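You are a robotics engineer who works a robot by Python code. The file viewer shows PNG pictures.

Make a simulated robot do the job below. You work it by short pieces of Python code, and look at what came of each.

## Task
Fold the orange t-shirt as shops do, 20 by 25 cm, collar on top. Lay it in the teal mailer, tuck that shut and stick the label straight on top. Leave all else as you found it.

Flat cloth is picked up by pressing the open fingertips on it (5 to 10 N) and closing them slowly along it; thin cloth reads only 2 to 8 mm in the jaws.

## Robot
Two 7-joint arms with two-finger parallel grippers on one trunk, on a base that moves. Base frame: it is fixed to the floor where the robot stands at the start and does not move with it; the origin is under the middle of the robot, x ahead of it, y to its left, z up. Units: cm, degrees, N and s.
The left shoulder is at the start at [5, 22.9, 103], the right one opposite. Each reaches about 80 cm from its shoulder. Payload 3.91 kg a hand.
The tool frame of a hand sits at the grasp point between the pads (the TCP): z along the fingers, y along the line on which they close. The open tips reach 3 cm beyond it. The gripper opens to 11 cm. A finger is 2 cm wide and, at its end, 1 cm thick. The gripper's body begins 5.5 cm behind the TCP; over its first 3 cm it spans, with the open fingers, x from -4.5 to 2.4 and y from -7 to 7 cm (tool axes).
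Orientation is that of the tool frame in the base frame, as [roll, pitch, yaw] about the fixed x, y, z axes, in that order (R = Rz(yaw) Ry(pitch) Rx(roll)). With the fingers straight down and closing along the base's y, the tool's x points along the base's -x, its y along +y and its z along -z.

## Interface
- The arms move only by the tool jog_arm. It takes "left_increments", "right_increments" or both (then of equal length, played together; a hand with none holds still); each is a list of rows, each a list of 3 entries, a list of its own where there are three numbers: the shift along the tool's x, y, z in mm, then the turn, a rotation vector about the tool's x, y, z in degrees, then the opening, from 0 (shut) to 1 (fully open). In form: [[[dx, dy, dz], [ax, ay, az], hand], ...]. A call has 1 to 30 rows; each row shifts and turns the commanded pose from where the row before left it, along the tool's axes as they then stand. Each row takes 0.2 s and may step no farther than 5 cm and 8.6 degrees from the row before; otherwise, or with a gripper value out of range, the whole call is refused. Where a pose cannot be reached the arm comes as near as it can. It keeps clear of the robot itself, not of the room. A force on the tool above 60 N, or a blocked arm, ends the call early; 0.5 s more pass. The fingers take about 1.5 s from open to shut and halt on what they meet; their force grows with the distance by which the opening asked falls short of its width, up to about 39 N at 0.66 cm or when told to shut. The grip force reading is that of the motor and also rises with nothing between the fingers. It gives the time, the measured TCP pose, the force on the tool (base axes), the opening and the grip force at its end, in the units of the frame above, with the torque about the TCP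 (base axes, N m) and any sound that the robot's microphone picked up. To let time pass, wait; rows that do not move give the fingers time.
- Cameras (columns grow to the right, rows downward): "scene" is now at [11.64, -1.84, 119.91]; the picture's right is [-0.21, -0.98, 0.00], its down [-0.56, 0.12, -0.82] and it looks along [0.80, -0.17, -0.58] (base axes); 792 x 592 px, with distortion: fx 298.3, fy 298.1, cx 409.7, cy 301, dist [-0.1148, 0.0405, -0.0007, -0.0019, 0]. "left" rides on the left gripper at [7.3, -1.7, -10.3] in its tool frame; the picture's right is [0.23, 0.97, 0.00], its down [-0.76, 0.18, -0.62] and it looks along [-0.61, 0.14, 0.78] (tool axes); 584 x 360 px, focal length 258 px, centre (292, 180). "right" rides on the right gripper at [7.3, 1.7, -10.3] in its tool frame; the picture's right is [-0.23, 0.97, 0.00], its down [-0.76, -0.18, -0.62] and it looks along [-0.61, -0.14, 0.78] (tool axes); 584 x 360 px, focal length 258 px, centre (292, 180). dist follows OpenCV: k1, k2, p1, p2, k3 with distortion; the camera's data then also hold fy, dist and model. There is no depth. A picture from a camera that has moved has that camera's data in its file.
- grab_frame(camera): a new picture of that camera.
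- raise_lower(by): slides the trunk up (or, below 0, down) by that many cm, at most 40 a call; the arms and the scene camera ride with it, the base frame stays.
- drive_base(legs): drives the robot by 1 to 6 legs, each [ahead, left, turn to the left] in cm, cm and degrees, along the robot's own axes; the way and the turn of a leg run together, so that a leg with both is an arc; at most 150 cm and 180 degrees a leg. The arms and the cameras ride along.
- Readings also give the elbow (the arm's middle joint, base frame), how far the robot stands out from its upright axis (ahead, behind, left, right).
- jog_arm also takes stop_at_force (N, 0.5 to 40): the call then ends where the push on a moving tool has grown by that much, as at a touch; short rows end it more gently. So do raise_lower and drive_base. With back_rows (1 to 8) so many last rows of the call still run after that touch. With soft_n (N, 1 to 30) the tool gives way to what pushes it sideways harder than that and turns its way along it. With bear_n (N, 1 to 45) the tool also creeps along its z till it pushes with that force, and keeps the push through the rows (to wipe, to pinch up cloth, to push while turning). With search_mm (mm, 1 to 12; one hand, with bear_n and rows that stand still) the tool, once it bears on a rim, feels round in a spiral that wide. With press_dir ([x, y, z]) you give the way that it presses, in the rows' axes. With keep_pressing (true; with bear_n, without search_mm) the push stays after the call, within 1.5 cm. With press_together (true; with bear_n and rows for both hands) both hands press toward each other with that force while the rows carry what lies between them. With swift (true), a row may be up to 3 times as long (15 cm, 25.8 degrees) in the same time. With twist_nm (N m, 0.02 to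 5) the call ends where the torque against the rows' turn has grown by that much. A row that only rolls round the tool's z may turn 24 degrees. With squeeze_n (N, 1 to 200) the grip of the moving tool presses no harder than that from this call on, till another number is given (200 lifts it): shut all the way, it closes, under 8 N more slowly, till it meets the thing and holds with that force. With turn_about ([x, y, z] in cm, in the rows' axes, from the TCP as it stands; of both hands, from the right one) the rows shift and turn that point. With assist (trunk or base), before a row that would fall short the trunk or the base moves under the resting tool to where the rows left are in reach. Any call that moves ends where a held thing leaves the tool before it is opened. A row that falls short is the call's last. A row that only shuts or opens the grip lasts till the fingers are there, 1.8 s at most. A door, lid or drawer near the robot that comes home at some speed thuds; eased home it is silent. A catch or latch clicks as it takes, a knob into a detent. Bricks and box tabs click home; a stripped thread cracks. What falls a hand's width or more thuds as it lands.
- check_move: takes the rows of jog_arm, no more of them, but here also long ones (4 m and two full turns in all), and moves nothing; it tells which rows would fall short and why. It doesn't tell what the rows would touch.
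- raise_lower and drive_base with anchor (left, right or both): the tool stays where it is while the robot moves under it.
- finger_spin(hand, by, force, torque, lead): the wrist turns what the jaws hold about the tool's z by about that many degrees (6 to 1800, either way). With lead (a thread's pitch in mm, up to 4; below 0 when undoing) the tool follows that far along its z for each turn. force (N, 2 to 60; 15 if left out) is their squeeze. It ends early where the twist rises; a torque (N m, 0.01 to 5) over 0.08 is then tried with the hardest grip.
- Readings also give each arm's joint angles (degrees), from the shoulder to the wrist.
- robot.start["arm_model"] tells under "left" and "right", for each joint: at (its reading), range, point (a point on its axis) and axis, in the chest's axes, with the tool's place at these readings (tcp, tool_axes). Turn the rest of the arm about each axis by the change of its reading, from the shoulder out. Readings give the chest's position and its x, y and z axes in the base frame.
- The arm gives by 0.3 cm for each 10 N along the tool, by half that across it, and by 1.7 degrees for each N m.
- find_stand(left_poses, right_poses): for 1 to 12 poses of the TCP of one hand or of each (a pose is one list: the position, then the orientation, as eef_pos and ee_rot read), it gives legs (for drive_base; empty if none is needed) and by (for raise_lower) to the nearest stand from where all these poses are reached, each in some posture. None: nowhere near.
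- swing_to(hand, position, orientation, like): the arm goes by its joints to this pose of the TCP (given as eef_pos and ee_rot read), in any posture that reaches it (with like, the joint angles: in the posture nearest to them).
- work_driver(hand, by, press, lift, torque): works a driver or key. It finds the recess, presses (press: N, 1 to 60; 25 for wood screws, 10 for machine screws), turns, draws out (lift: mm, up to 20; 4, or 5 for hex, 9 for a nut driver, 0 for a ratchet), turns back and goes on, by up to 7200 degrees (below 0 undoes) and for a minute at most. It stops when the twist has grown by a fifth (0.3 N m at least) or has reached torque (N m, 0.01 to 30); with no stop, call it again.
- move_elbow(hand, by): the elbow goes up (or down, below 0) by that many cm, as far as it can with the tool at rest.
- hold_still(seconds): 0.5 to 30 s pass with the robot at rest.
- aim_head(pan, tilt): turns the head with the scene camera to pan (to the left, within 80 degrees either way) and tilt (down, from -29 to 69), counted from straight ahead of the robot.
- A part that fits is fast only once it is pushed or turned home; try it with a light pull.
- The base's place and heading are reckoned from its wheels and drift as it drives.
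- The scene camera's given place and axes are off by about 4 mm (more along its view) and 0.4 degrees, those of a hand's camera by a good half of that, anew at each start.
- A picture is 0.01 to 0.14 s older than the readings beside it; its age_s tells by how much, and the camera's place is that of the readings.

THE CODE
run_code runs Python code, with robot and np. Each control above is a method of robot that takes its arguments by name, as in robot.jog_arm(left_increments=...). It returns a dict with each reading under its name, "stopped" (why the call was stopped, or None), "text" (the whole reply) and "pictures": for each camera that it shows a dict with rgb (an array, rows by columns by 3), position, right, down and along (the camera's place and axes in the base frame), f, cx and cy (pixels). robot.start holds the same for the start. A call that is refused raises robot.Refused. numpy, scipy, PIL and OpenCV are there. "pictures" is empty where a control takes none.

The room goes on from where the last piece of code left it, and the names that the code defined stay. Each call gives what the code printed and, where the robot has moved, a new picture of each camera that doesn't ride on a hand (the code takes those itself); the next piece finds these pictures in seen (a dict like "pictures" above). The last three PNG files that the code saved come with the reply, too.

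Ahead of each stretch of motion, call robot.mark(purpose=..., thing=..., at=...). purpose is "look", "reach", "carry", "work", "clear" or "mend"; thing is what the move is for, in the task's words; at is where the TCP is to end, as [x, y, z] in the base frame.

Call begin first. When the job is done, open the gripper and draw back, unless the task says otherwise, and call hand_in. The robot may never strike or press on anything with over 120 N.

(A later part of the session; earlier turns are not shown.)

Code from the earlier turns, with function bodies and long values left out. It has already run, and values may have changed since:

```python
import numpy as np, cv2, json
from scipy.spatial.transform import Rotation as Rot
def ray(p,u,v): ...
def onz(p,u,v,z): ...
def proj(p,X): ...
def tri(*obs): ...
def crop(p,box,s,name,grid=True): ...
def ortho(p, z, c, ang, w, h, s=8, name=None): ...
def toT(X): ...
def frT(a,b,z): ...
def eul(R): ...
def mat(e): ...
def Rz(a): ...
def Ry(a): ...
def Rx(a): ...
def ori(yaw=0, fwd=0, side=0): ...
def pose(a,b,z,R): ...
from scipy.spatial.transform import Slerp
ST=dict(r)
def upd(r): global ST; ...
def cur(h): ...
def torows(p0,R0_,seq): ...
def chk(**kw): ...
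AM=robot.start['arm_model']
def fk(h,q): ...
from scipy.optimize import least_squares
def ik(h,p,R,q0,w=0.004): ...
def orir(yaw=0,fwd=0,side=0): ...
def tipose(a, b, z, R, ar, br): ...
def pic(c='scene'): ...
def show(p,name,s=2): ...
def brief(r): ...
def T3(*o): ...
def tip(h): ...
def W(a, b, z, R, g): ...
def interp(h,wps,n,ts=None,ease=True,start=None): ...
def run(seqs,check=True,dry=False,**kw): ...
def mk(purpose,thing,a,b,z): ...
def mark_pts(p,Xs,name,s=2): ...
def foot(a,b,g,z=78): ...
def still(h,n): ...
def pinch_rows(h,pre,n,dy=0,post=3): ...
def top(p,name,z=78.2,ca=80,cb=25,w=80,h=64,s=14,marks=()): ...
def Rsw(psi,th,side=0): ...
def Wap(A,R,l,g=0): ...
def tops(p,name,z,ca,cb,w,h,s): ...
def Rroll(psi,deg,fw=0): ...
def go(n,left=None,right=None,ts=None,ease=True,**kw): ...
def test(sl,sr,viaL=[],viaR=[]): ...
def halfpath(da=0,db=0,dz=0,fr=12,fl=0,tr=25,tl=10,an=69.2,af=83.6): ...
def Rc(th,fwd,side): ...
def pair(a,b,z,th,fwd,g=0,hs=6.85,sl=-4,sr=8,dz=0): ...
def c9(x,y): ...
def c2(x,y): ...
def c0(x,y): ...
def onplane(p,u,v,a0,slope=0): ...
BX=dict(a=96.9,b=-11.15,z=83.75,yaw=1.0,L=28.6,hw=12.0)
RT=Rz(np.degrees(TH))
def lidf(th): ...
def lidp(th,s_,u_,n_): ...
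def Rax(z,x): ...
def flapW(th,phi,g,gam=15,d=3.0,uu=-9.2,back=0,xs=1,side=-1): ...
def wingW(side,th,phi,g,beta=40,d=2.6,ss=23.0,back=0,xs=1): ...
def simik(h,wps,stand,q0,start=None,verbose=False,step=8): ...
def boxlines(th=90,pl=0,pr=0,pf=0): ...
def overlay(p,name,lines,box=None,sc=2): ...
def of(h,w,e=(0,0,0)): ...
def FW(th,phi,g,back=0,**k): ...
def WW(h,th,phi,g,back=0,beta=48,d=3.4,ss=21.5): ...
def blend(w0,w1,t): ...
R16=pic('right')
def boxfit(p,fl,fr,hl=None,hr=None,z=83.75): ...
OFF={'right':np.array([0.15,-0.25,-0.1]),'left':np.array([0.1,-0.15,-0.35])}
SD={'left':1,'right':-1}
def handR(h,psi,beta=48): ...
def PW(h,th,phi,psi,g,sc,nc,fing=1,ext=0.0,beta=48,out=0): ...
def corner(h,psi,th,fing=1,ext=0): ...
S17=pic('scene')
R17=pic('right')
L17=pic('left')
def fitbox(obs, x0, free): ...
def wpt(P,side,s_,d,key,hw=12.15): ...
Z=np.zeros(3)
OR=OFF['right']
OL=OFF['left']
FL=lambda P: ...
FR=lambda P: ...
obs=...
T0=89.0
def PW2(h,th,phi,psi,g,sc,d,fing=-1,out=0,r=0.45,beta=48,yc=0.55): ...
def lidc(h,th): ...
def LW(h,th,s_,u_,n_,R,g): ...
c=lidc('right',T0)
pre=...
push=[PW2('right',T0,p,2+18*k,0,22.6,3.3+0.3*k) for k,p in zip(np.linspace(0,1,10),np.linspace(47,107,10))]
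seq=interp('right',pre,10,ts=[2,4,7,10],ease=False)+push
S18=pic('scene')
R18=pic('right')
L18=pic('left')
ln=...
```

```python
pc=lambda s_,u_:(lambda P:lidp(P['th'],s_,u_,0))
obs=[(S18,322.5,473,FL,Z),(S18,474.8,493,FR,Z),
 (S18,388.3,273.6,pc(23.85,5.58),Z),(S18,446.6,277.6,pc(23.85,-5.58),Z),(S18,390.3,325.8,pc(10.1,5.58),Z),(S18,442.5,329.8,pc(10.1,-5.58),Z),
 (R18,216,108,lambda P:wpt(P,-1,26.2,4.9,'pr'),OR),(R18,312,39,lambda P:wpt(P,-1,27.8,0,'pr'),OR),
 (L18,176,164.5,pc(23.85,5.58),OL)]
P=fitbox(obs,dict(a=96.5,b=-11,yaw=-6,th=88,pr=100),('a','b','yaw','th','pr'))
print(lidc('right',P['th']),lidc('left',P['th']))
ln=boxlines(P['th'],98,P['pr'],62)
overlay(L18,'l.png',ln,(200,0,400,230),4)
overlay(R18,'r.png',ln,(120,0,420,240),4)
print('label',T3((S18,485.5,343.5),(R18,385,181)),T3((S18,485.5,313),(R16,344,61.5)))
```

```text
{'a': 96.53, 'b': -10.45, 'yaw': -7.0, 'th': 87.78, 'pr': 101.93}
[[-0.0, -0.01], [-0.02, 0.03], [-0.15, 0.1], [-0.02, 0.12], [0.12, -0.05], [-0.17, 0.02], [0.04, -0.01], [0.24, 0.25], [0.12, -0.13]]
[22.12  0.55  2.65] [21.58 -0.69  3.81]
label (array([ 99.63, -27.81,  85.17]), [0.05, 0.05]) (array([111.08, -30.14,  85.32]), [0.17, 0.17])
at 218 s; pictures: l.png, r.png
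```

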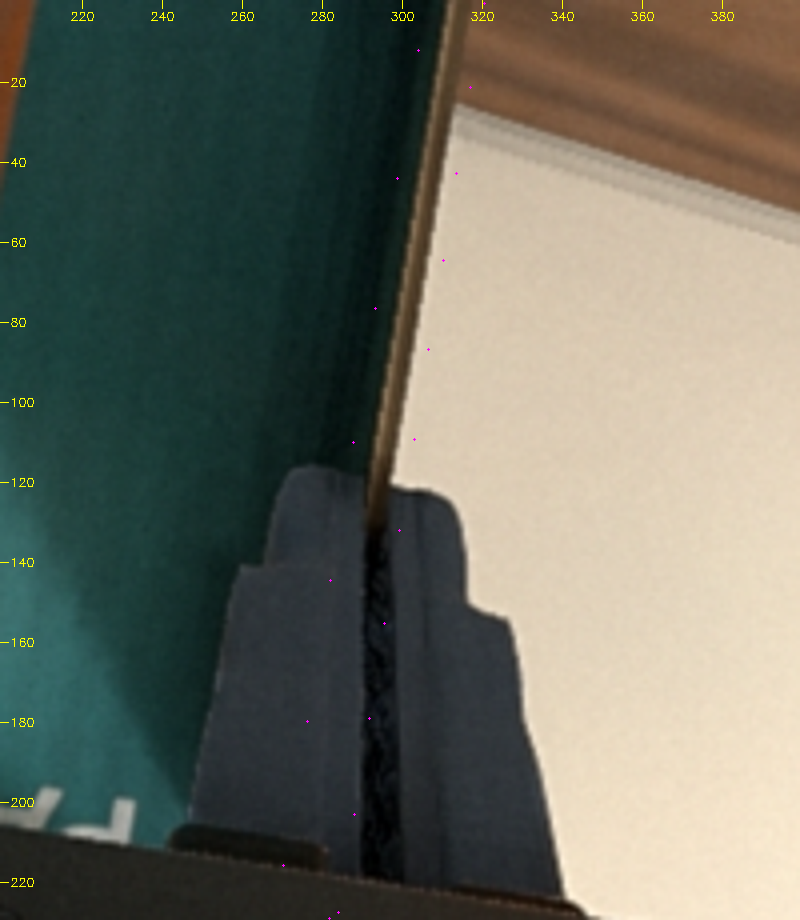

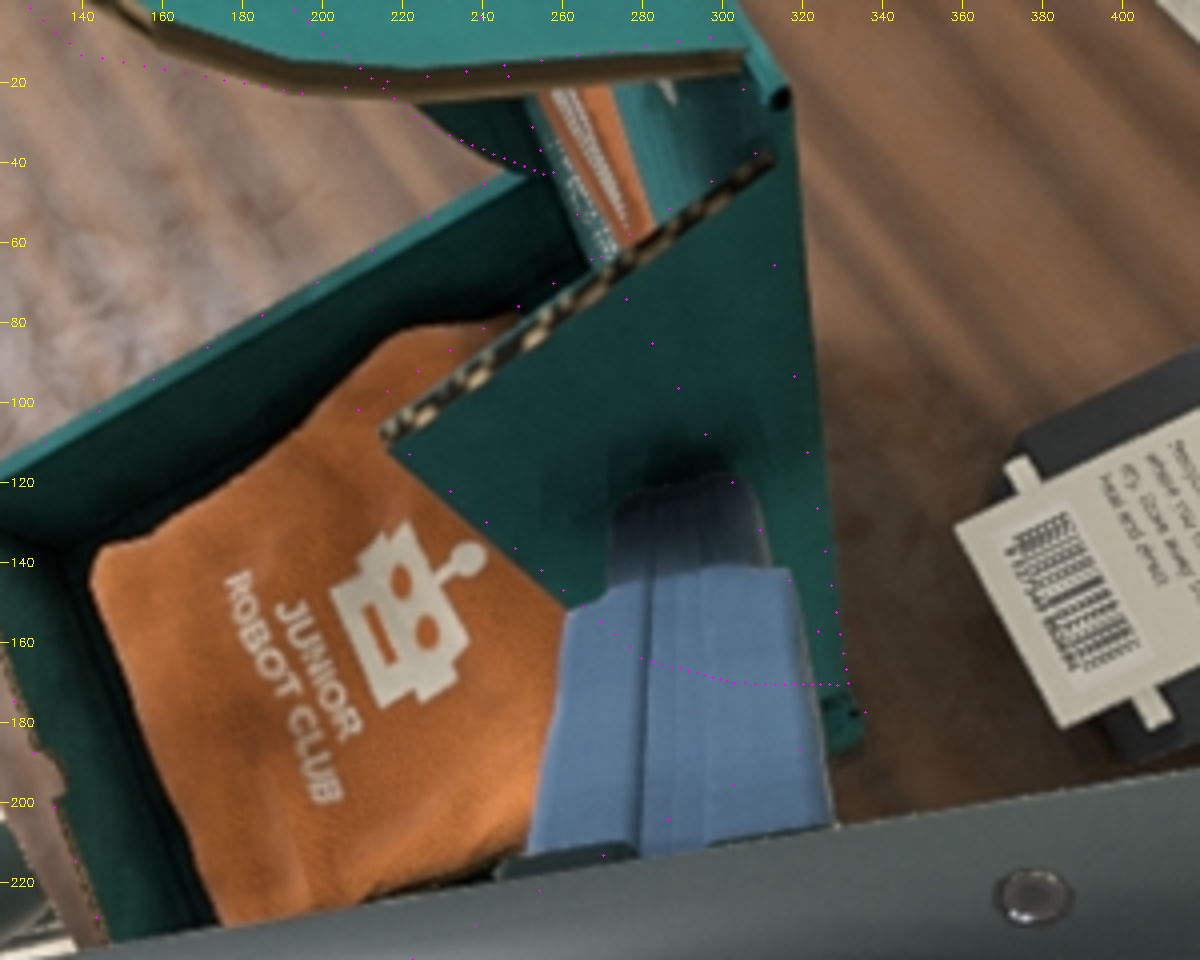

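```python
BX.update(a=96.53,b=-10.45,yaw=-7.0); T0=87.8
errs=[(np.degrees(Rot.from_matrix(handR('left',p)[0].T@cur('left')[1]).magnitude()),p) for p in np.arange(90,110,0.5)]
e,psi0=min(errs); print(e,psi0)
Rl,xc,yo=handR('left',psi0)
C0=tip('left')+0.9*xc+0.12*yo
o,s,u,n=lidf(T0)
def pivotL(psi,g,inw=0.0):
    R,xc,yo=handR('left',psi); return W(*(C0-inw*u-0.9*xc-(g/2)*yo),R,g)
seq=[pivotL(psi0,g) for g in (0.7,1.2,1.7,2.2,2.7,3.2)]
ps=np.linspace(psi0,2,14)[1:]
seq+=[pivotL(p,min(3.2+0.15*(i+1),3.6),0.2*min(1,(i+1)/4)) for i,p in enumerate(ps)]
mk('work','teal mailer wings',*toT(seq[-1][0]))
res=run({'left':seq})
S19=pic('scene');R19=pic('right');L19=pic('left')
ln=boxlines(T0,101,101,62)+[[lidp(T0,23.9,5.58,0),lidp(T0,23.9,-5.58,0),lidp(T0,10.1,-5.58,0),lidp(T0,10.1,5.58,0),lidp(T0,23.9,5.58,0)]]
overlay(R19,'r.png',ln,(120,0,420,240),4);overlay(L19,'l.png',ln,(150,0,420,240),4);overlay(S19,'s.png',ln,(290,200,540,505),4)
```

```text
1.225724682794034 102.5
t 221.8 stopped: None
l T [ 92.32   4.02 106.78] rot [177.0, 48.2, 71.3] F [-0.2, -0.1, 0.3] w 3.6 gf 0.0 q [85.8, 40.1, -87.5, 72.2, 132.0, -68.6, -74.1]
r T [ 90.61 -24.59 107.59] rot [178.2, -48.3, 54.7] F [-0.8, -0.5, 0.6] w 0.0 gf 29.8 q [80.2, 55.6, -80.1, 99.5, -75.5, 47.7, -28.4]
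["left joints allow a turn about the tool's z of: [100.0, -260.0]"]
 tip left [ 92.17   1.79 104.78]
at 222 s; pictures: scene, r.png, l.png, s.png
```

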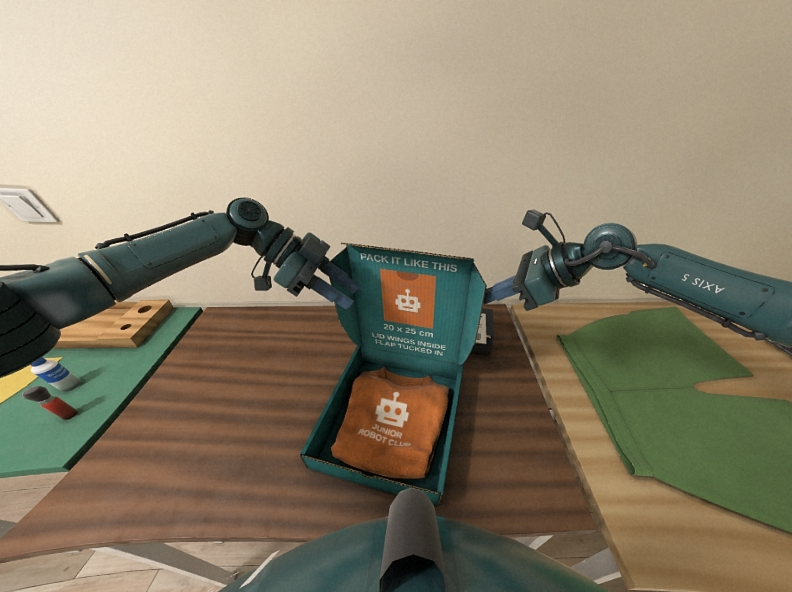

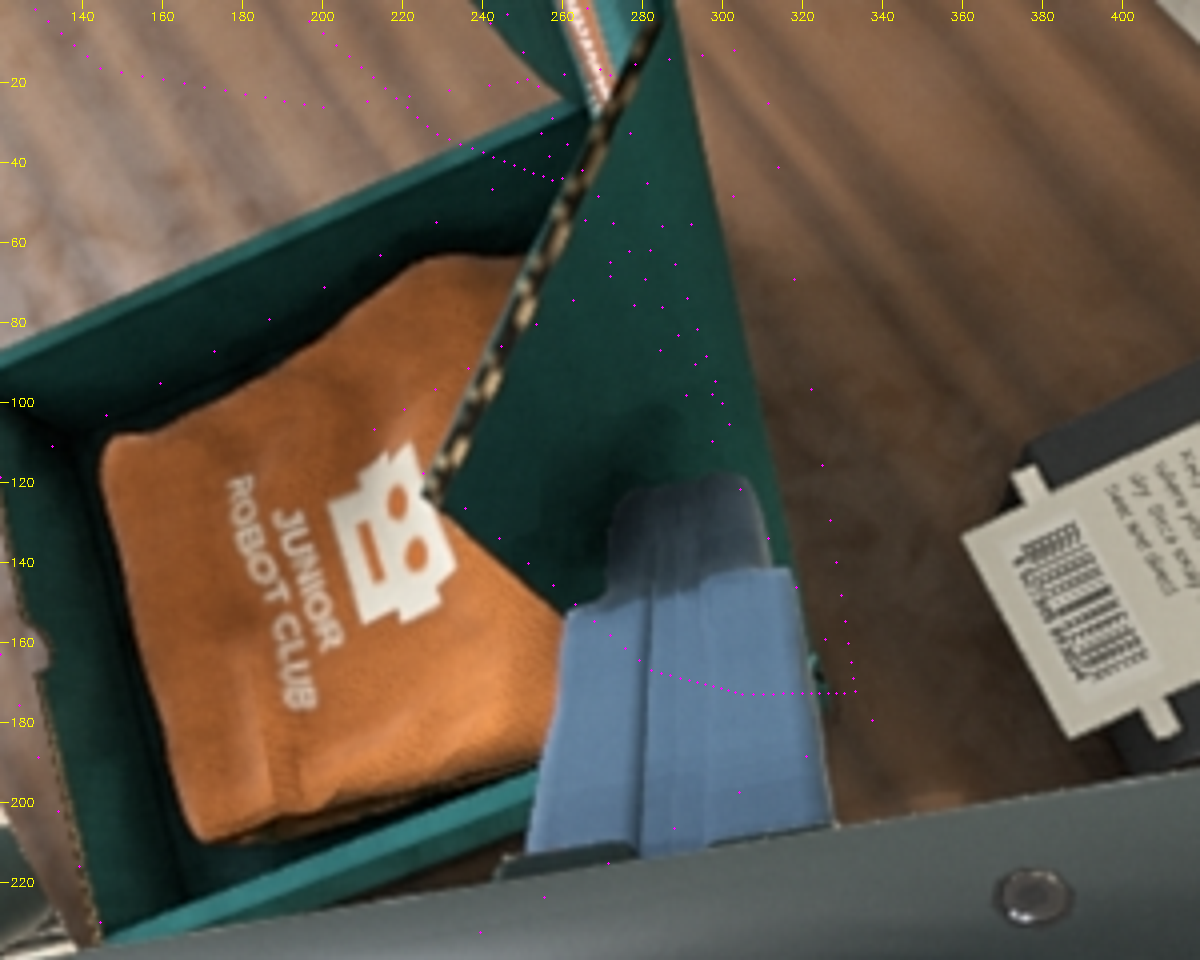

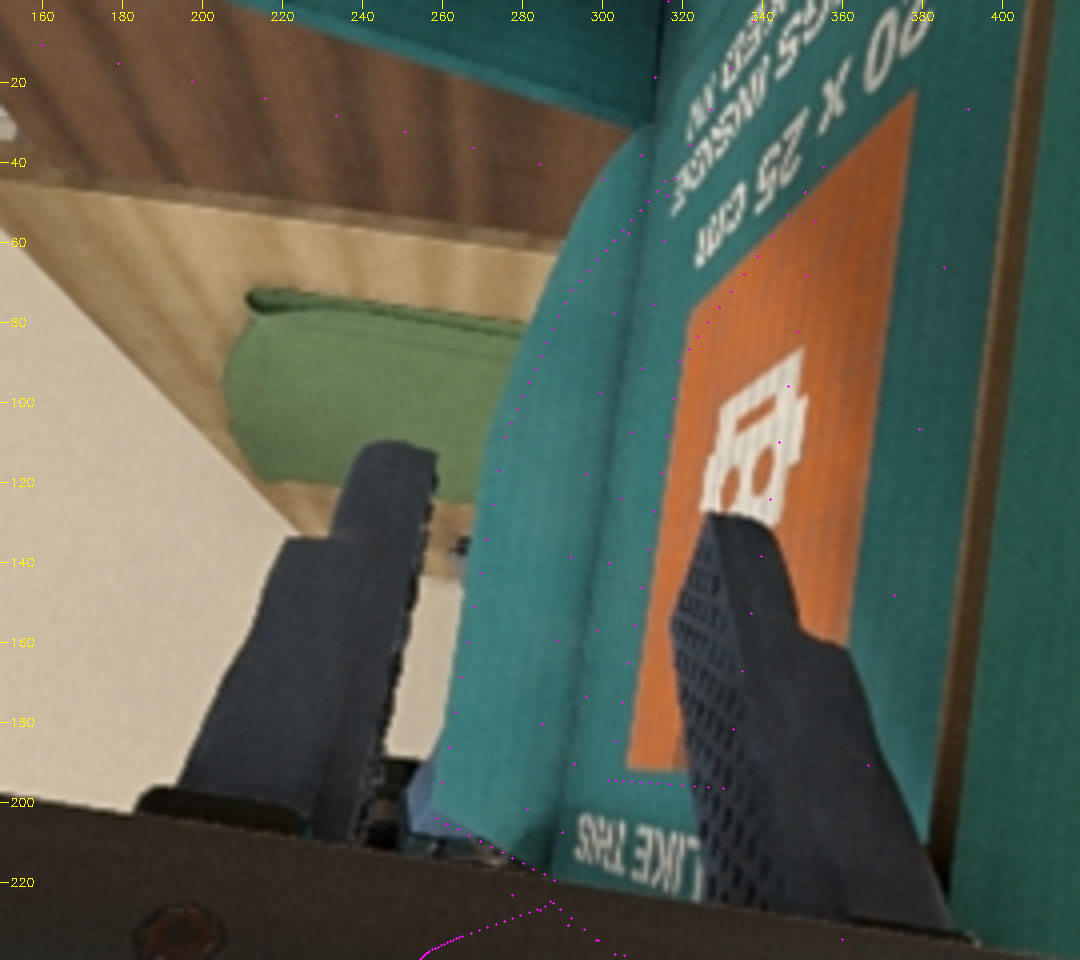

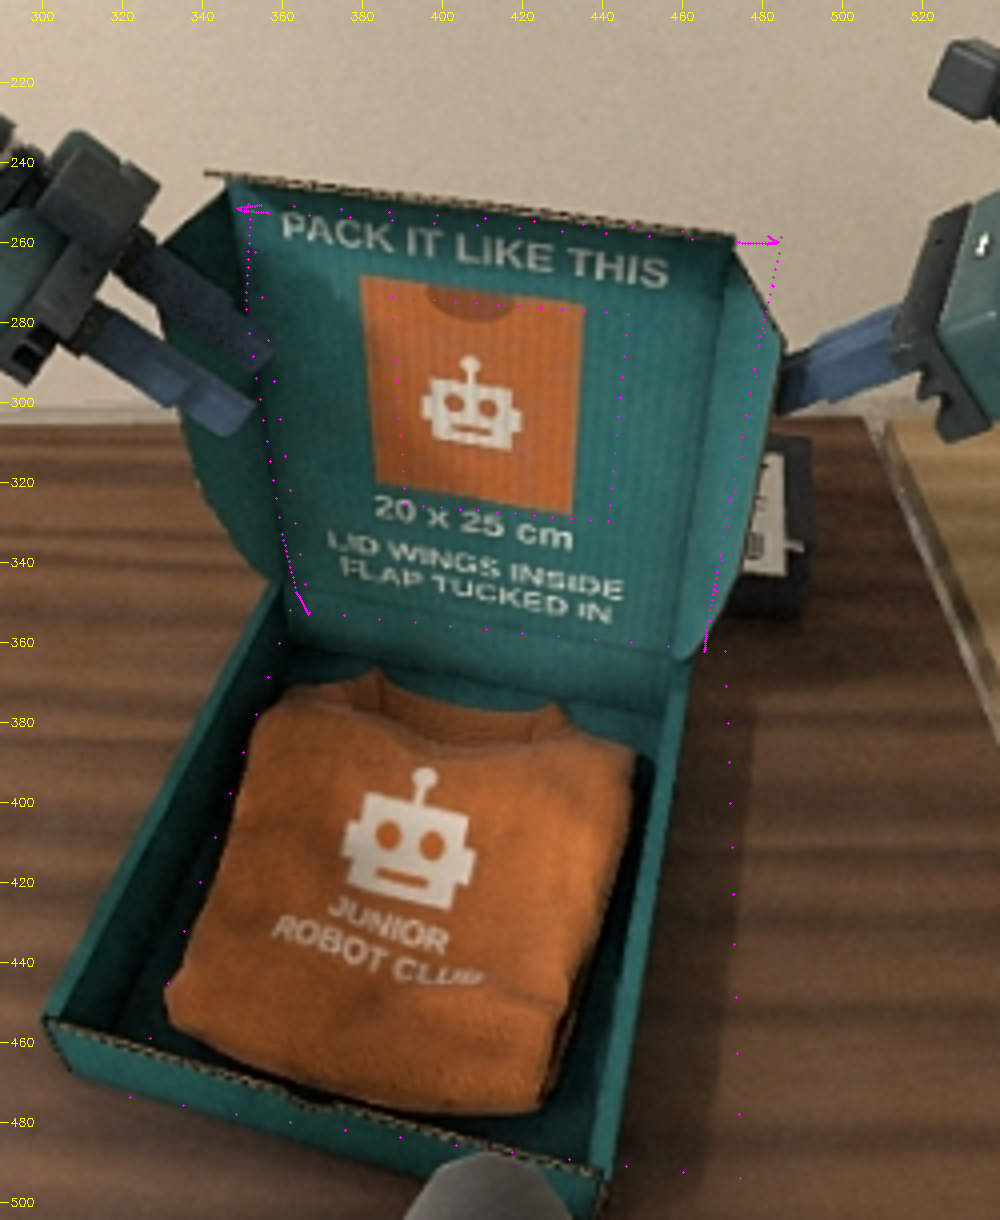

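```python
obs=[(S19,300,454,FL,Z),(S19,442,492.5,FR,Z),
 (S19,378.8,268.2,pc(23.85,5.58),Z),(S19,435,275.2,pc(23.85,-5.58),Z),(S19,383,319.8,pc(10.1,5.58),Z),(S19,432.3,327.6,pc(10.1,-5.58),Z),
 (S19,484.8,284,lambda P:wpt(P,-1,26.2,4.9,'pr'),Z),(S19,328,261,lambda P:wpt(P,1,26.2,4.9,'pl'),Z),
 (R19,227,124,lambda P:wpt(P,-1,26.2,4.9,'pr'),OR),
 (L19,378,21.5,pc(10.1,5.58),OL),(L19,322,78,pc(10.1,-5.58),OL),(L19,305.5,191,pc(23.85,-5.58),OL),(L19,257,201,lambda P:wpt(P,-1,26.2,4.9,'pr'),OL),
 (L19,395,110,lambda P:wpt(P,1,P['sx'],4.9,'pl'),OL)]
P=fitbox(obs,dict(a=97,b=-8,yaw=-14,th=88,pr=55,pl=55,sx=18),('a','b','yaw','th','pr','pl','sx'))
print(lidc('right',P['th']),lidc('left',P['th']), 'centre',lidp(0,14.5,0,0))
ln=boxlines(P['th'],P['pl'],P['pr'],62)
overlay(S19,'s.png',ln,(290,200,540,505),4);overlay(L19,'l.png',ln)
```

```text
{'a': 97.35, 'b': -8.57, 'yaw': -13.93, 'th': 88.85, 'pr': 59.95, 'pl': 63.37, 'sx': 20.61}
[[-0.21, 0.27], [-0.12, 0.4], [0.06, 0.11], [0.11, 0.23], [0.08, 0.16], [0.02, 0.27], [-0.02, 0.36], [-0.37, 0.73], [-0.11, 0.11], [0.5, 0.76], [0.52, 0.5], [0.48, 0.14], [0.24, 0.17], [0.02, 0.0]]
[21.99  2.63  1.95] [21.53 -3.22  7.23] centre [83.28 -5.08 83.75]
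at 222 s; pictures: s.png, l.png
```

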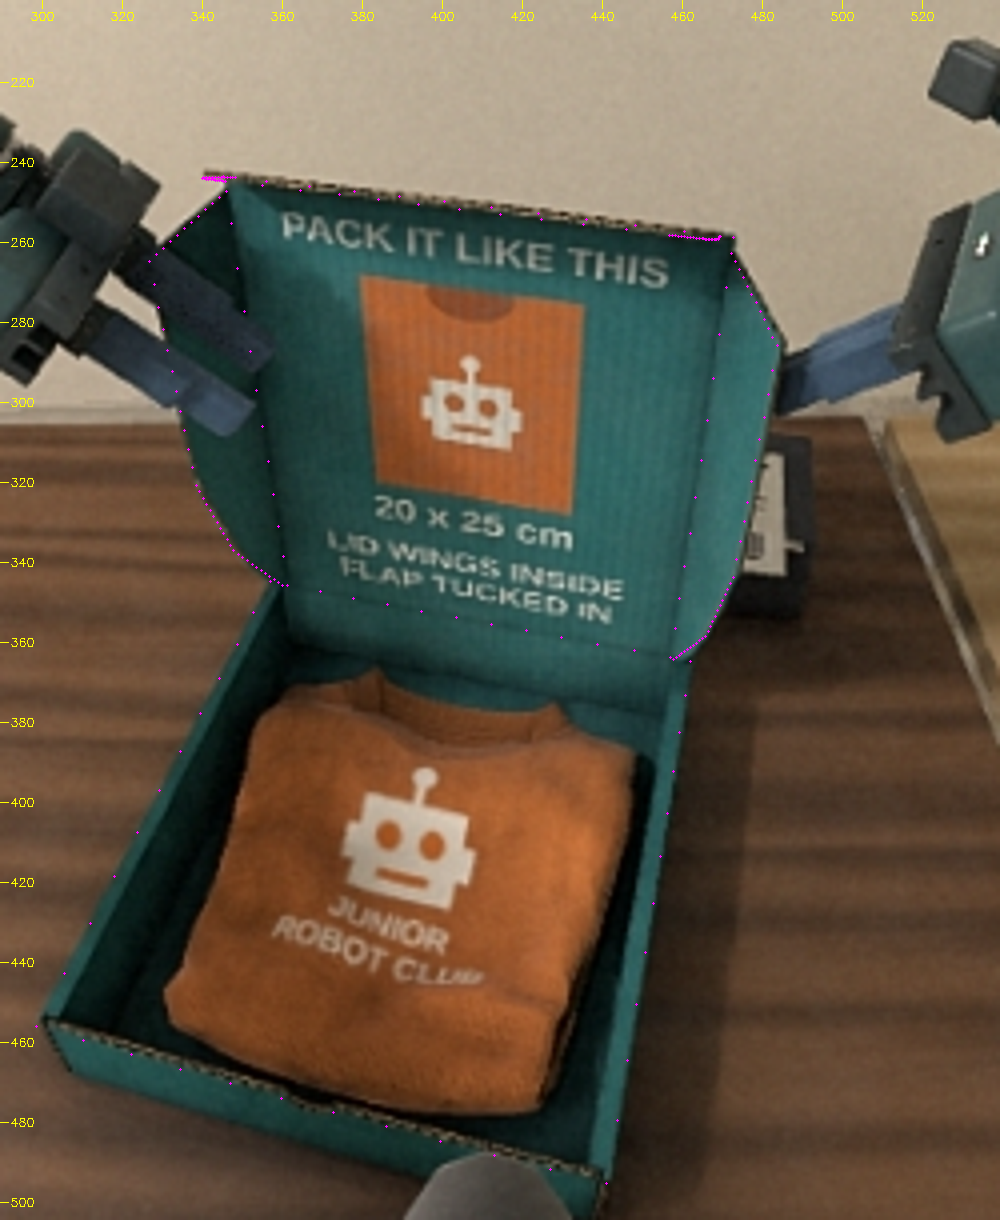

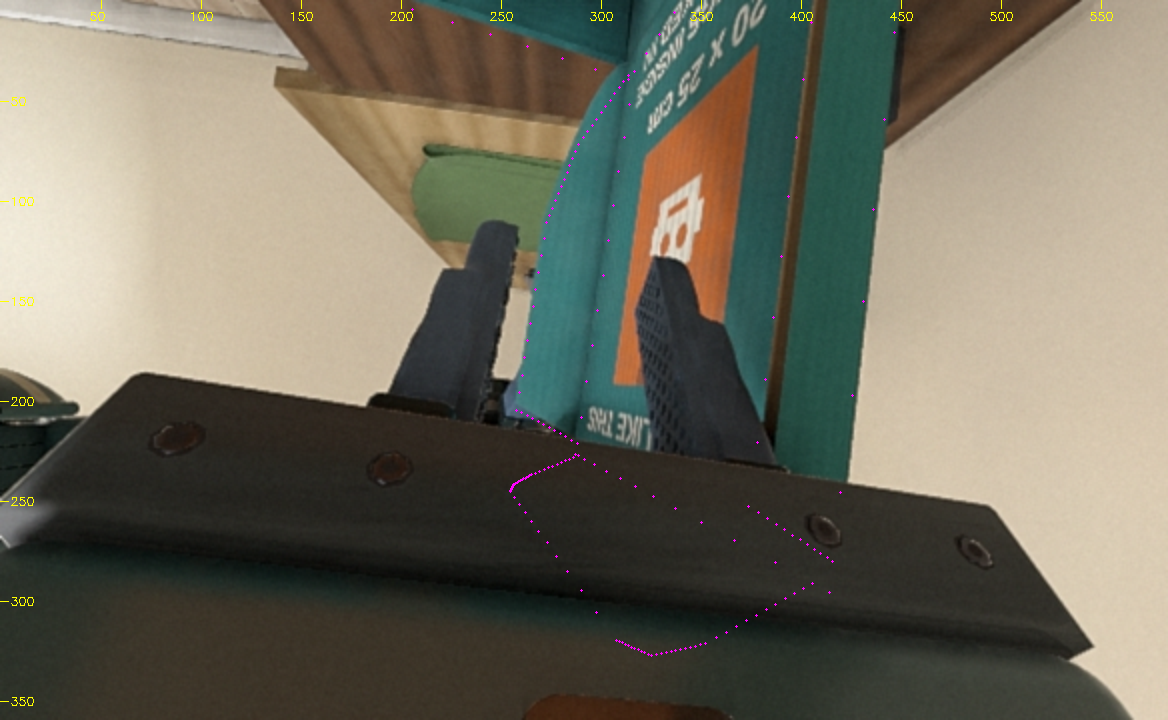

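```python
BXnow=dict(a=97.35,b=-8.6,yaw=-14.0); T0=88.9
def ik2(h,p,R,q0):
    rg=np.array(AM[h]['range']); q0=np.clip(q0,rg[:,0]+.01,rg[:,1]-.01); mid=rg.mean(1); half=(rg[:,1]-rg[:,0])/2
    def f(q):
        P_,R_,ps,_=fk(h,q); m=np.maximum(0,np.abs(q-mid)-(half-25))/25
        return np.concatenate([P_-p,Rot.from_matrix(R_.T@R).as_rotvec()*20,0.003*(q-q0),0.12*m**2])
    s=least_squares(f,q0,bounds=(rg[:,0],rg[:,1]),x_scale=30); e=f(s.x)
    return s.x,np.linalg.norm(e[:3]),np.degrees(np.linalg.norm(e[3:6])/20)
def simik2(h,wps,stand,q0,start=None,step=8,head=0):
    C=frT(*stand); RB=RT@Rz(head); q=np.array(q0,float); prev=start
    for w in wps:
        if prev is None: seq=[w]
        else:
            ang=np.degrees(Rot.from_matrix(prev[1].T@w[1]).magnitude()); k=int(max(1,ang/step,np.linalg.norm(prev[0]-w[0])/4))
            sl=Slerp([0,1],Rot.from_matrix([prev[1],w[1]])); seq=[(prev[0]+(w[0]-prev[0])*t,sl(t).as_matrix()) for t in np.arange(1,k+1)/k]
        e1=e2=0
        for s in seq:
            q,a,b=ik2(h,RB.T@(s[0]-C),RB.T@s[1],q); e1=max(e1,a);e2=max(e2,b)
        ps=fk(h,q)[2]; print('  ',np.round(q),round(e1,1),round(e2,1),'el',np.round(toT(C+RB@ps[3])),'wr',np.round(toT(C+RB@ps[5]))); prev=w
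    return q
def RW(th,phi,g,back=0,box=None,beta=30,d=3.2,ss=23.2):
    if box: BX.update(box)
    hw=BX['hw']; BX['hw']=12.15; w=of('right',wingW(-1,th,phi,g,beta=beta,d=d,ss=ss,back=back,xs=1)); BX['hw']=hw; return w
def mixbox(k,b1=dict(a=97.0,b=-10.5,yaw=-4)): return {n:BXnow[n]+(b1[n]-BXnow[n])*k for n in BXnow}
for stand in ((37,-9.2,122),(26,-9.2,112),(26,-9.2,104),(22,-9.2,110)):
    print(stand)
    wps=[RW(T0,58,3,5,mixbox(0)),RW(T0,58,0),RW(80,80,0),RW(70,97,0,box=mixbox(.2)),RW(55,97,0,box=mixbox(.5)),RW(42,97,0,box=mixbox(1)),RW(30,97,0),RW(20,95,0),RW(20,95,2,7)]
    simik2('right',wps,stand,ST['right_joint angles'])
BX.update(BXnow)
```

```text
(37, -9.2, 122)
   [  97.   45.  -83.  112. -105.   79.   51.] 0.0 0.0 el [ 65. -52. 125.] wr [ 78. -26. 130.]
   [  92.   42.  -86.  108. -110.   74.   50.] 0.0 0.0 el [ 66. -51. 123.] wr [ 80. -25. 126.]
   [  91.   34.  -89.  119. -129.   91.   88.] 0.0 0.0 el [ 69. -48. 123.] wr [ 73. -18. 123.]
   [  92.   25.  -99.  124. -138.  104.  116.] 0.0 0.0 el [ 71. -43. 123.] wr [ 68. -14. 119.]
   [  99.   13. -125.  133. -150.  110.  143.] 0.0 0.0 el [ 72. -37. 125.] wr [ 60. -14. 110.]
   [  99.   -3. -147.  133. -155.  115.  167.] 0.8 3.5 el [ 73. -29. 125.] wr [ 57. -18. 103.]
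   [  89.   -0. -147.  125. -164.  115.  162.] 3.6 16.2 el [ 73. -31. 120.] wr [ 57. -17.  98.]
   [  80.   -3. -147.  114. -164.  115.  161.] 5.4 25.9 el [ 72. -30. 115.] wr [ 57. -15.  94.]
   [  76.   -4. -147.  118. -164.  115.  162.] 7.3 33.1 el [ 72. -29. 113.] wr [ 53. -15.  94.]
(26, -9.2, 112)
   [110.  30. -89.  76. -91.  78.  30.] 0.0 0.0 el [ 57. -46. 122.] wr [ 78. -26. 130.]
   [106.  27. -91.  72. -94.  73.  29.] 0.0 0.0 el [ 58. -45. 120.] wr [ 80. -25. 126.]
   [ 108.   26.  -95.   90. -111.   79.   70.] 0.0 0.0 el [ 58. -44. 121.] wr [ 73. -18. 123.]
   [ 107.   23.  -99.  101. -124.   89.   98.] 0.0 0.0 el [ 59. -42. 120.] wr [ 68. -14. 119.]
   [ 104.   25. -108.  119. -146.   96.  116.] 0.0 0.0 el [ 59. -43. 118.] wr [ 60. -14. 110.]
   [ 112.   17. -135.  128. -162.   98.  142.] 0.0 0.0 el [ 59. -40. 122.] wr [ 56. -18. 101.]
   [ 104.    2. -147.  123. -164.  114.  159.] 0.4 2.0 el [ 62. -32. 118.] wr [ 53. -17.  93.]
   [  97.   -1. -147.  116. -164.  115.  159.] 2.3 11.9 el [ 62. -31. 114.] wr [ 53. -15.  89.]
   [  97.   -2. -147.  125. -164.  115.  160.] 4.1 18.4 el [ 62. -30. 114.] wr [ 49. -17.  91.]
(26, -9.2, 104)
   [118.  24. -88.  64. -85.  85.  23.] 0.0 0.0 el [ 57. -43. 118.] wr [ 78. -26. 130.]
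   [114.  23. -90.  62. -87.  80.  23.] 0.0 0.0 el [ 58. -42. 116.] wr [ 80. -25. 126.]
   [ 118.   23.  -96.   82. -102.   82.   63.] 0.0 0.0 el [ 57. -42. 117.] wr [ 73. -18. 123.]
   [ 119.   21.  -99.   96. -113.   88.   92.] 0.0 0.0 el [ 57. -42. 118.] wr [ 68. -14. 119.]
   [ 117.   25. -105.  118. -133.   93.  111.] 0.0 0.0 el [ 57. -44. 116.] wr [ 60. -14. 110.]
   [ 117.   27. -122.  132. -155.   96.  128.] 0.0 0.0 el [ 57. -44. 116.] wr [ 56. -18. 101.]
   [ 118.    7. -142.  132. -161.  110.  155.] 0.0 0.0 el [ 59. -35. 117.] wr [ 53. -18.  93.]
   [ 110.    1. -147.  127. -164.  115.  159.] 1.5 6.8 el [ 61. -32. 113.] wr [ 53. -18.  88.]
   [ 117.  -15. -147.  135. -143.  115.  172.] 2.9 12.3 el [ 58. -23. 116.] wr [ 47. -16.  89.]
(22, -9.2, 110)
   [111.  22. -90.  59. -88.  78.  20.] 0.0 0.0 el [ 54. -42. 121.] wr [ 78. -26. 130.]
   [107.  19. -91.  55. -90.  74.  19.] 0.0 0.0 el [ 56. -41. 119.] wr [ 80. -25. 126.]
   [ 110.   21.  -98.   77. -107.   76.   62.] 0.0 0.0 el [ 55. -41. 120.] wr [ 73. -18. 123.]
   [ 110.   20. -101.   90. -121.   83.   93.] 0.0 0.0 el [ 55. -41. 120.] wr [ 68. -14. 119.]
   [ 107.   24. -108.  111. -143.   89.  111.] 0.0 0.0 el [ 55. -43. 118.] wr [ 60. -14. 110.]
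   [ 113.   21. -132.  122. -162.   90.  136.] 0.0 0.0 el [ 55. -42. 120.] wr [ 56. -18. 101.]
   [ 109.    3. -147.  119. -164.  105.  157.] 0.3 1.7 el [ 57. -33. 118.] wr [ 53. -17.  93.]
   [  98.   -1. -147.  111. -164.  115.  158.] 1.6 9.1 el [ 58. -30. 113.] wr [ 52. -15.  88.]
   [  99.   -1. -147.  121. -164.  115.  159.] 2.9 13.3 el [ 58. -30. 113.] wr [ 47. -16.  89.]
at 222 s; pictures: none, as the robot has not moved
```

```python
BX.update(BXnow)
def VB(h,th,phi,gam=40,tau=45,g=4.5,sc=22.3,out=0,up=0):
    side=SD[h]; o,s,u,n=lidf(th); G=np.radians(gam); Tt=np.radians(tau)
    m=-np.cos(G)*side*u+np.sin(G)*n
    z=np.cos(Tt)*m-np.sin(Tt)*s; xc=np.sin(Tt)*m+np.cos(Tt)*s; yt=-np.cos(G)*n-np.sin(G)*side*u
    nl=g*np.cos(G)-0.14; f=np.radians(phi)
    C=o+sc*s+(nl-up)*n+side*(12.15+0.14/np.sin(f)+nl/np.tan(f)+out)*u+OFF[h]
    return W(*(C-0.9*xc+(g/2)*yt),Rax(z,-side*xc),g)
def taus(th): return float(np.interp(th,[13,52,89],[18,38,48]))
stand=(36.94,-9.24,121.9)
wr=[VB('right',T0,61,-5,44,2,out=1.8),VB('right',T0,61,22,46,4,out=1.6,up=0.5),VB('right',T0,61,40,48,out=0.5,up=0.5)]+[VB('right',t,65,40,taus(t)) for t in (80,65,52)]+[VB('right',t,104,40,taus(t)) for t in (50,35,22,13.5)]
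print('right');simik2('right',wr,stand,ST['right_joint angles'],start=cur('right'))
Rl=cur('left')[1]; c=lidc('left',T0); print(c)
wl=[LW('left',T0,c[0]+0.5,1.5,c[2]+1.8,Rl,3.6),LW('left',T0,c[0]-1,7.5,c[2]+4,Rl,4),VB('left',52,63,40,taus(52),out=5.5,up=1)]+[VB('left',t,104,40,taus(t)) for t in (50,35,22,13.5)]
print('left');simik2('left',wl,stand,ST['left_joint angles'],start=cur('left'))
for w in wr[:4]:
    o,s,u,n=lidf(T0); C=toT(w[0]+3*w[1][:,2])-OR-o; print(np.round([C@s,-(C@u)-12.15,C@n],2))
```

```text
right
   [ 80.  53. -78.  91. -69.  56. -41.] 0.0 0.0 el [ 62. -56. 119.] wr [ 87. -39. 121.]
   [ 81.  40. -75.  69. -59.  81. -73.] 0.0 0.0 el [ 67. -51. 118.] wr [ 94. -39. 121.]
   [ 85.  26. -77.  48. -59.  96. -91.] 0.0 0.0 el [ 71. -44. 120.] wr [ 99. -35. 122.]
   [ 82.  36. -76.  72. -62.  84. -84.] 0.0 0.0 el [ 68. -49. 119.] wr [ 94. -33. 122.]
   [ 78.  47. -76.  99. -73.  69. -78.] 0.0 0.0 el [ 64. -54. 118.] wr [ 85. -32. 120.]
   [ 73.  54. -78. 115. -87.  57. -72.] 0.0 0.0 el [ 61. -56. 117.] wr [ 78. -31. 117.]
   [ 73.  50. -79. 115. -92.  56. -69.] 0.0 0.0 el [ 63. -55. 116.] wr [ 77. -29. 117.]
   [  64.   53.  -83.  124. -111.   45.  -67.] 0.0 0.0 el [ 60. -56. 113.] wr [ 72. -28. 111.]
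   [  54.   54.  -85.  126. -130.   37.  -68.] 0.0 0.0 el [ 58. -56. 110.] wr [ 69. -28. 106.]
   [  48.   53.  -86.  124. -141.   32.  -70.] 0.0 0.0 el [ 57. -56. 109.] wr [ 67. -28. 102.]
[21.53 -3.2   7.26]
left
   [ 86.  46. -87.  72. 133. -73. -78.] 0.0 0.0 el [ 65.  35. 120.] wr [ 93.  23. 120.]
   [ 84.  51. -86.  69. 135. -78. -85.] 0.0 0.0 el [ 63.  37. 120.] wr [ 92.  30. 118.]
   [  82.   48.  -84.   71.  122.  -84. -137.] 0.0 0.0 el [ 64.  35. 119.] wr [ 92.  25. 118.]
   [  80.   47.  -85.   85.  119.  -74. -126.] 0.0 0.0 el [ 64.  35. 118.] wr [ 89.  18. 117.]
   [  71.   56.  -84.   95.  118.  -62. -139.] 0.0 0.0 el [ 60.  38. 116.] wr [ 84.  20. 111.]
   [  62.   59.  -83.   98.  119.  -53. -155.] 0.0 0.0 el [ 58.  39. 114.] wr [ 81.  22. 105.]
   [  51.   58.  -76.   96.  117.  -52. -165.] 0.0 0.0 el [ 56.  39. 111.] wr [ 80.  23. 102.]
[21.65  3.7   0.91]
[21.67  3.59  0.97]
[21.7   1.56  0.65]
[21.23  0.74  4.51]
at 222 s; pictures: none, as the robot has not moved
```

```python
def taus(th,h='right'): return float(np.interp(th,[13,52,89],[20 if h=='right' else 31,38,48]))
sr=interp('right',wr[:3],10,ts=[3,7,10],ease=False)
ths=T0+(52-T0)*(0.5*np.arange(1,13)/12+0.5*(0.5-0.5*np.cos(np.pi*np.arange(1,13)/12)))
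sr+=[VB('right',t,61+4*min(1,(i+1)/2),40,taus(t),out=max(0,0.3-0.3*i),up=0) for i,t in enumerate(ths)]
sl=interp('left',[wl[0],wl[1],VB('left',58,63,35,taus(58),out=7,up=1),VB('left',52,63,40,taus(52),out=5.0,up=1.0)],22,ts=[4,9,18,22],ease=False)
mk('work','teal mailer lid',*toT(sr[-1][0]))
res=run({'right':sr,'left':sl})
S20=pic('scene');R20=pic('right');L20=pic('left')
ln=boxlines(52,63,65,62)
overlay(R20,'r.png',ln);overlay(L20,'l.png',ln);overlay(S20,'s.png',ln,(270,240,560,510),4)
```

```text
t 226.5 stopped: None
l T [ 89.23  13.66 102.74] rot [149.5, 21.8, 5.9] F [0.3, 0.3, 0.5] w 4.49 gf 0.0 q [82.1, 47.1, -84.0, 71.9, 121.5, -83.5, -135.6]
r T [ 80.18 -19.63 102.3 ] rot [149.2, -22.0, 124.5] F [1.5, -1.8, 1.5] w 4.47 gf 0.3 q [75.3, 54.3, -80.6, 115.6, -86.7, 55.9, -72.1]
["left joints allow a turn about the tool's z of: [40.0, -330.0]", "right joints allow a turn about the tool's z of: [240.0, -100.0]"]
 tip right [ 80.57 -17.86  99.91]
 tip left [ 88.75  11.93 100.34]
at 227 s; pictures: scene, r.png, l.png, s.png
```

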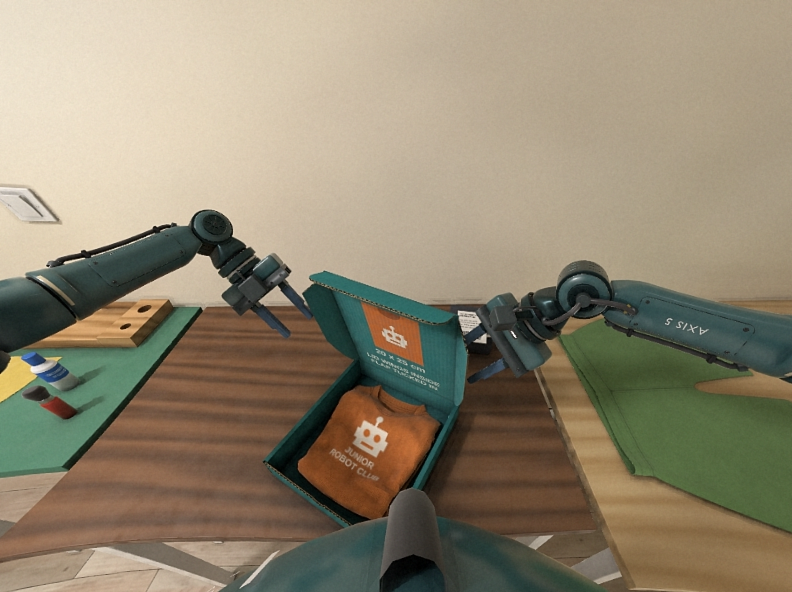

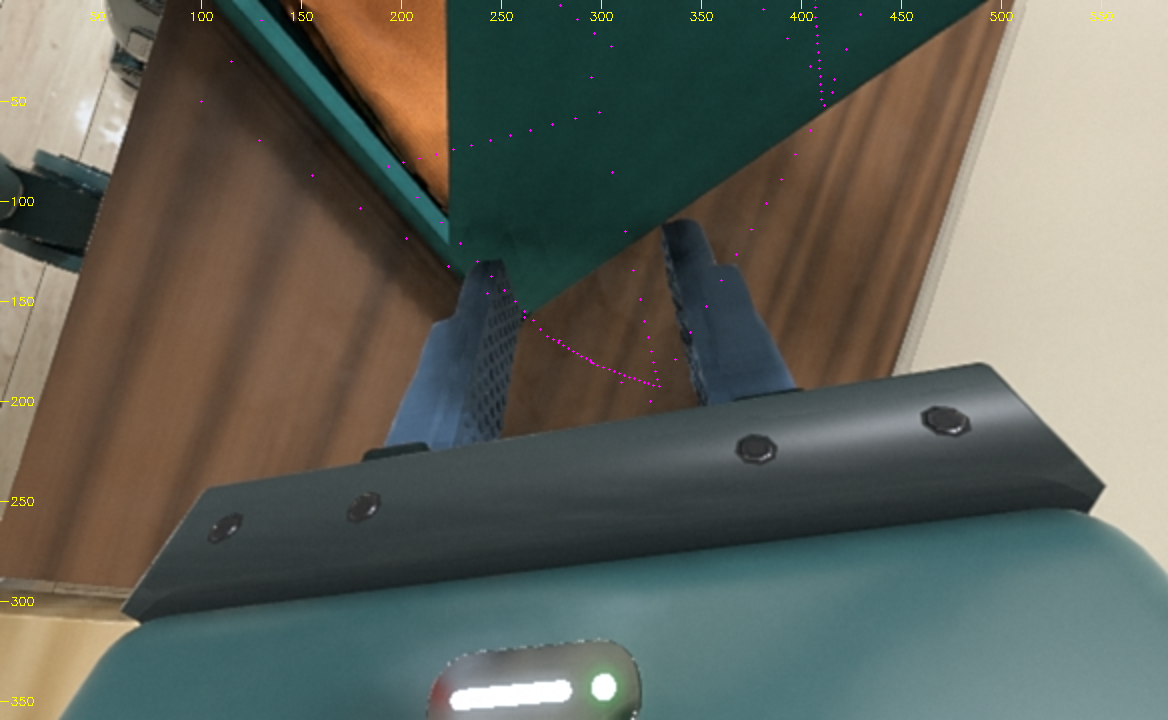

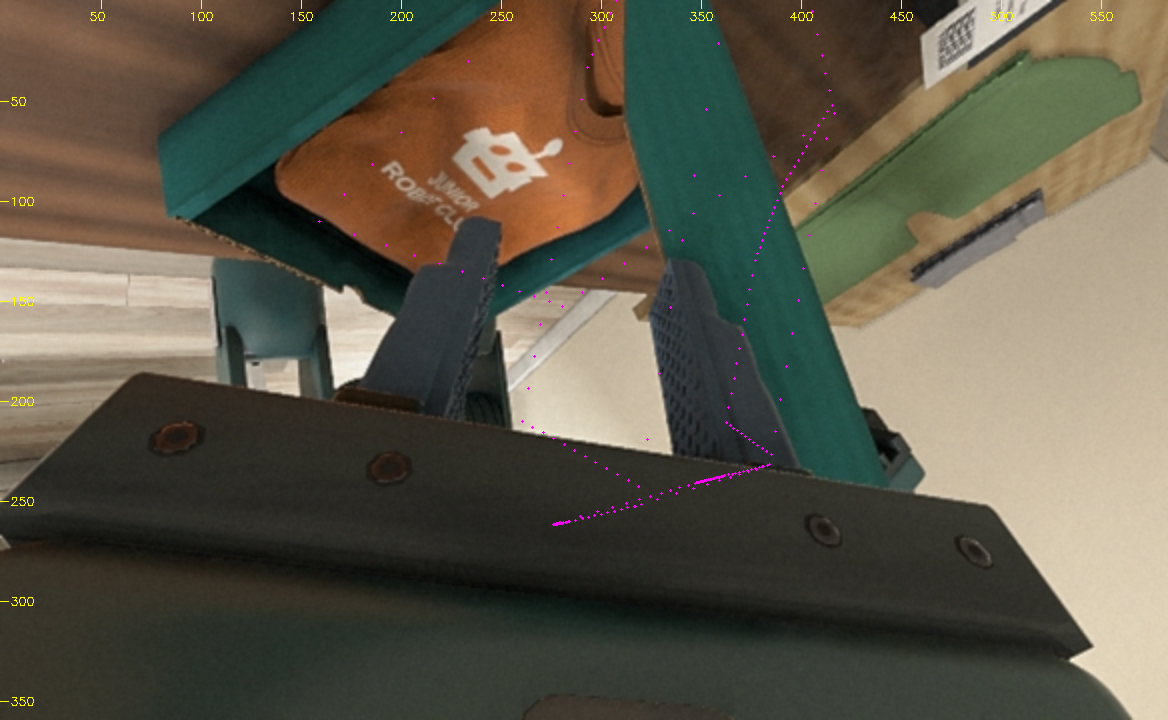

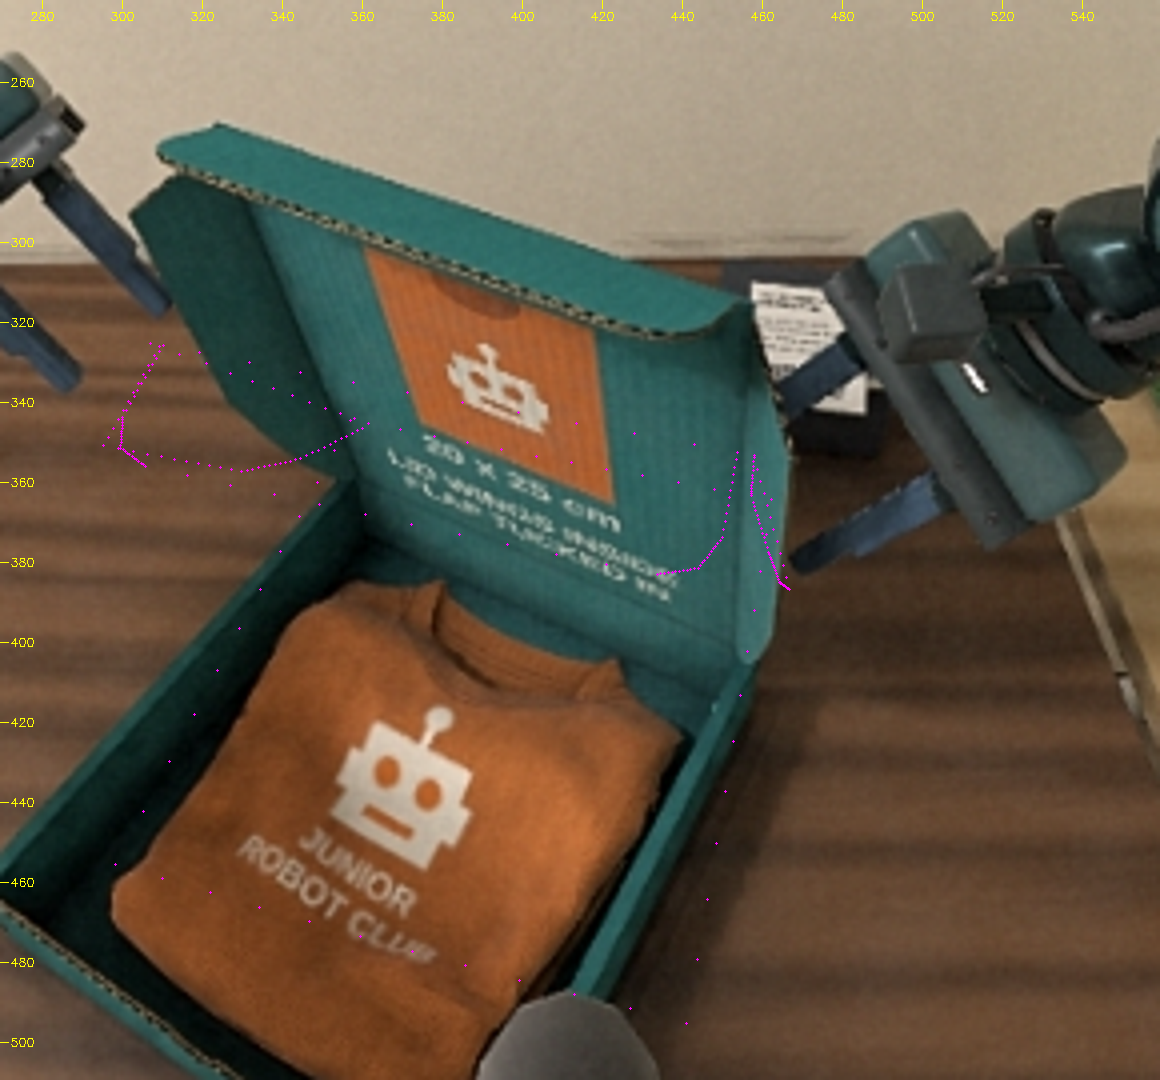

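```python
def cs(x,y): return (S20,270+x/4-0.5,240+y/4-0.5)
crop(S20,(250,420,450,540),6,'c.png')
obs=[(S20,262.8,460.5,FL,Z),
 (*cs(421,424),pc(10.1,5.58),Z),(*cs(615,505),pc(10.1,-5.58),Z),(*cs(488,352),pc(19.4,0),Z),
 (*cs(217,124),pc(28.6,12.15),Z),(*cs(750,299),pc(28.6,-12.15),Z),
 (*cs(129,213),lambda P:wpt(P,1,26.2,4.9,'pl'),Z),(*cs(790,420),lambda P:wpt(P,-1,26.2,4.9,'pr'),Z),
 (L20,83,107,FL,OL),(L20,172,143,lambda P:lidp(0,28.95,0,0),OL)]
P=fitbox(obs,dict(a=92,b=-8,yaw=-28,th=78,pr=60,pl=60),('a','b','yaw','th','pr','pl'))
print(lidc('right',P['th']),lidc('left',P['th']), 'centre',lidp(0,14.5,0,0),'FR',FR(P),'FL',FL(P))
ln=boxlines(P['th'],P['pl'],P['pr'],62)
overlay(S20,'s.png',ln,(250,240,560,540),4);overlay(R20,'r.png',ln)
```

```text
{'a': 89.9, 'b': -7.41, 'yaw': -29.23, 'th': 79.99, 'pr': 48.25, 'pl': 69.83}
[[-0.83, 0.04], [-0.19, -0.2], [-0.22, -0.07], [-0.1, -0.36], [-0.11, -0.53], [0.06, -0.15], [0.12, -0.1], [0.25, 0.99], [0.3, -0.51], [0.64, 0.71]]
[16.58  1.38  0.41] [18.53  4.25  7.5 ] centre [77.24 -0.33 83.75] FR [58.19 -4.79 83.75] FL [71.08 18.24 83.75]
at 227 s; pictures: c.png, s.png, r.png
```

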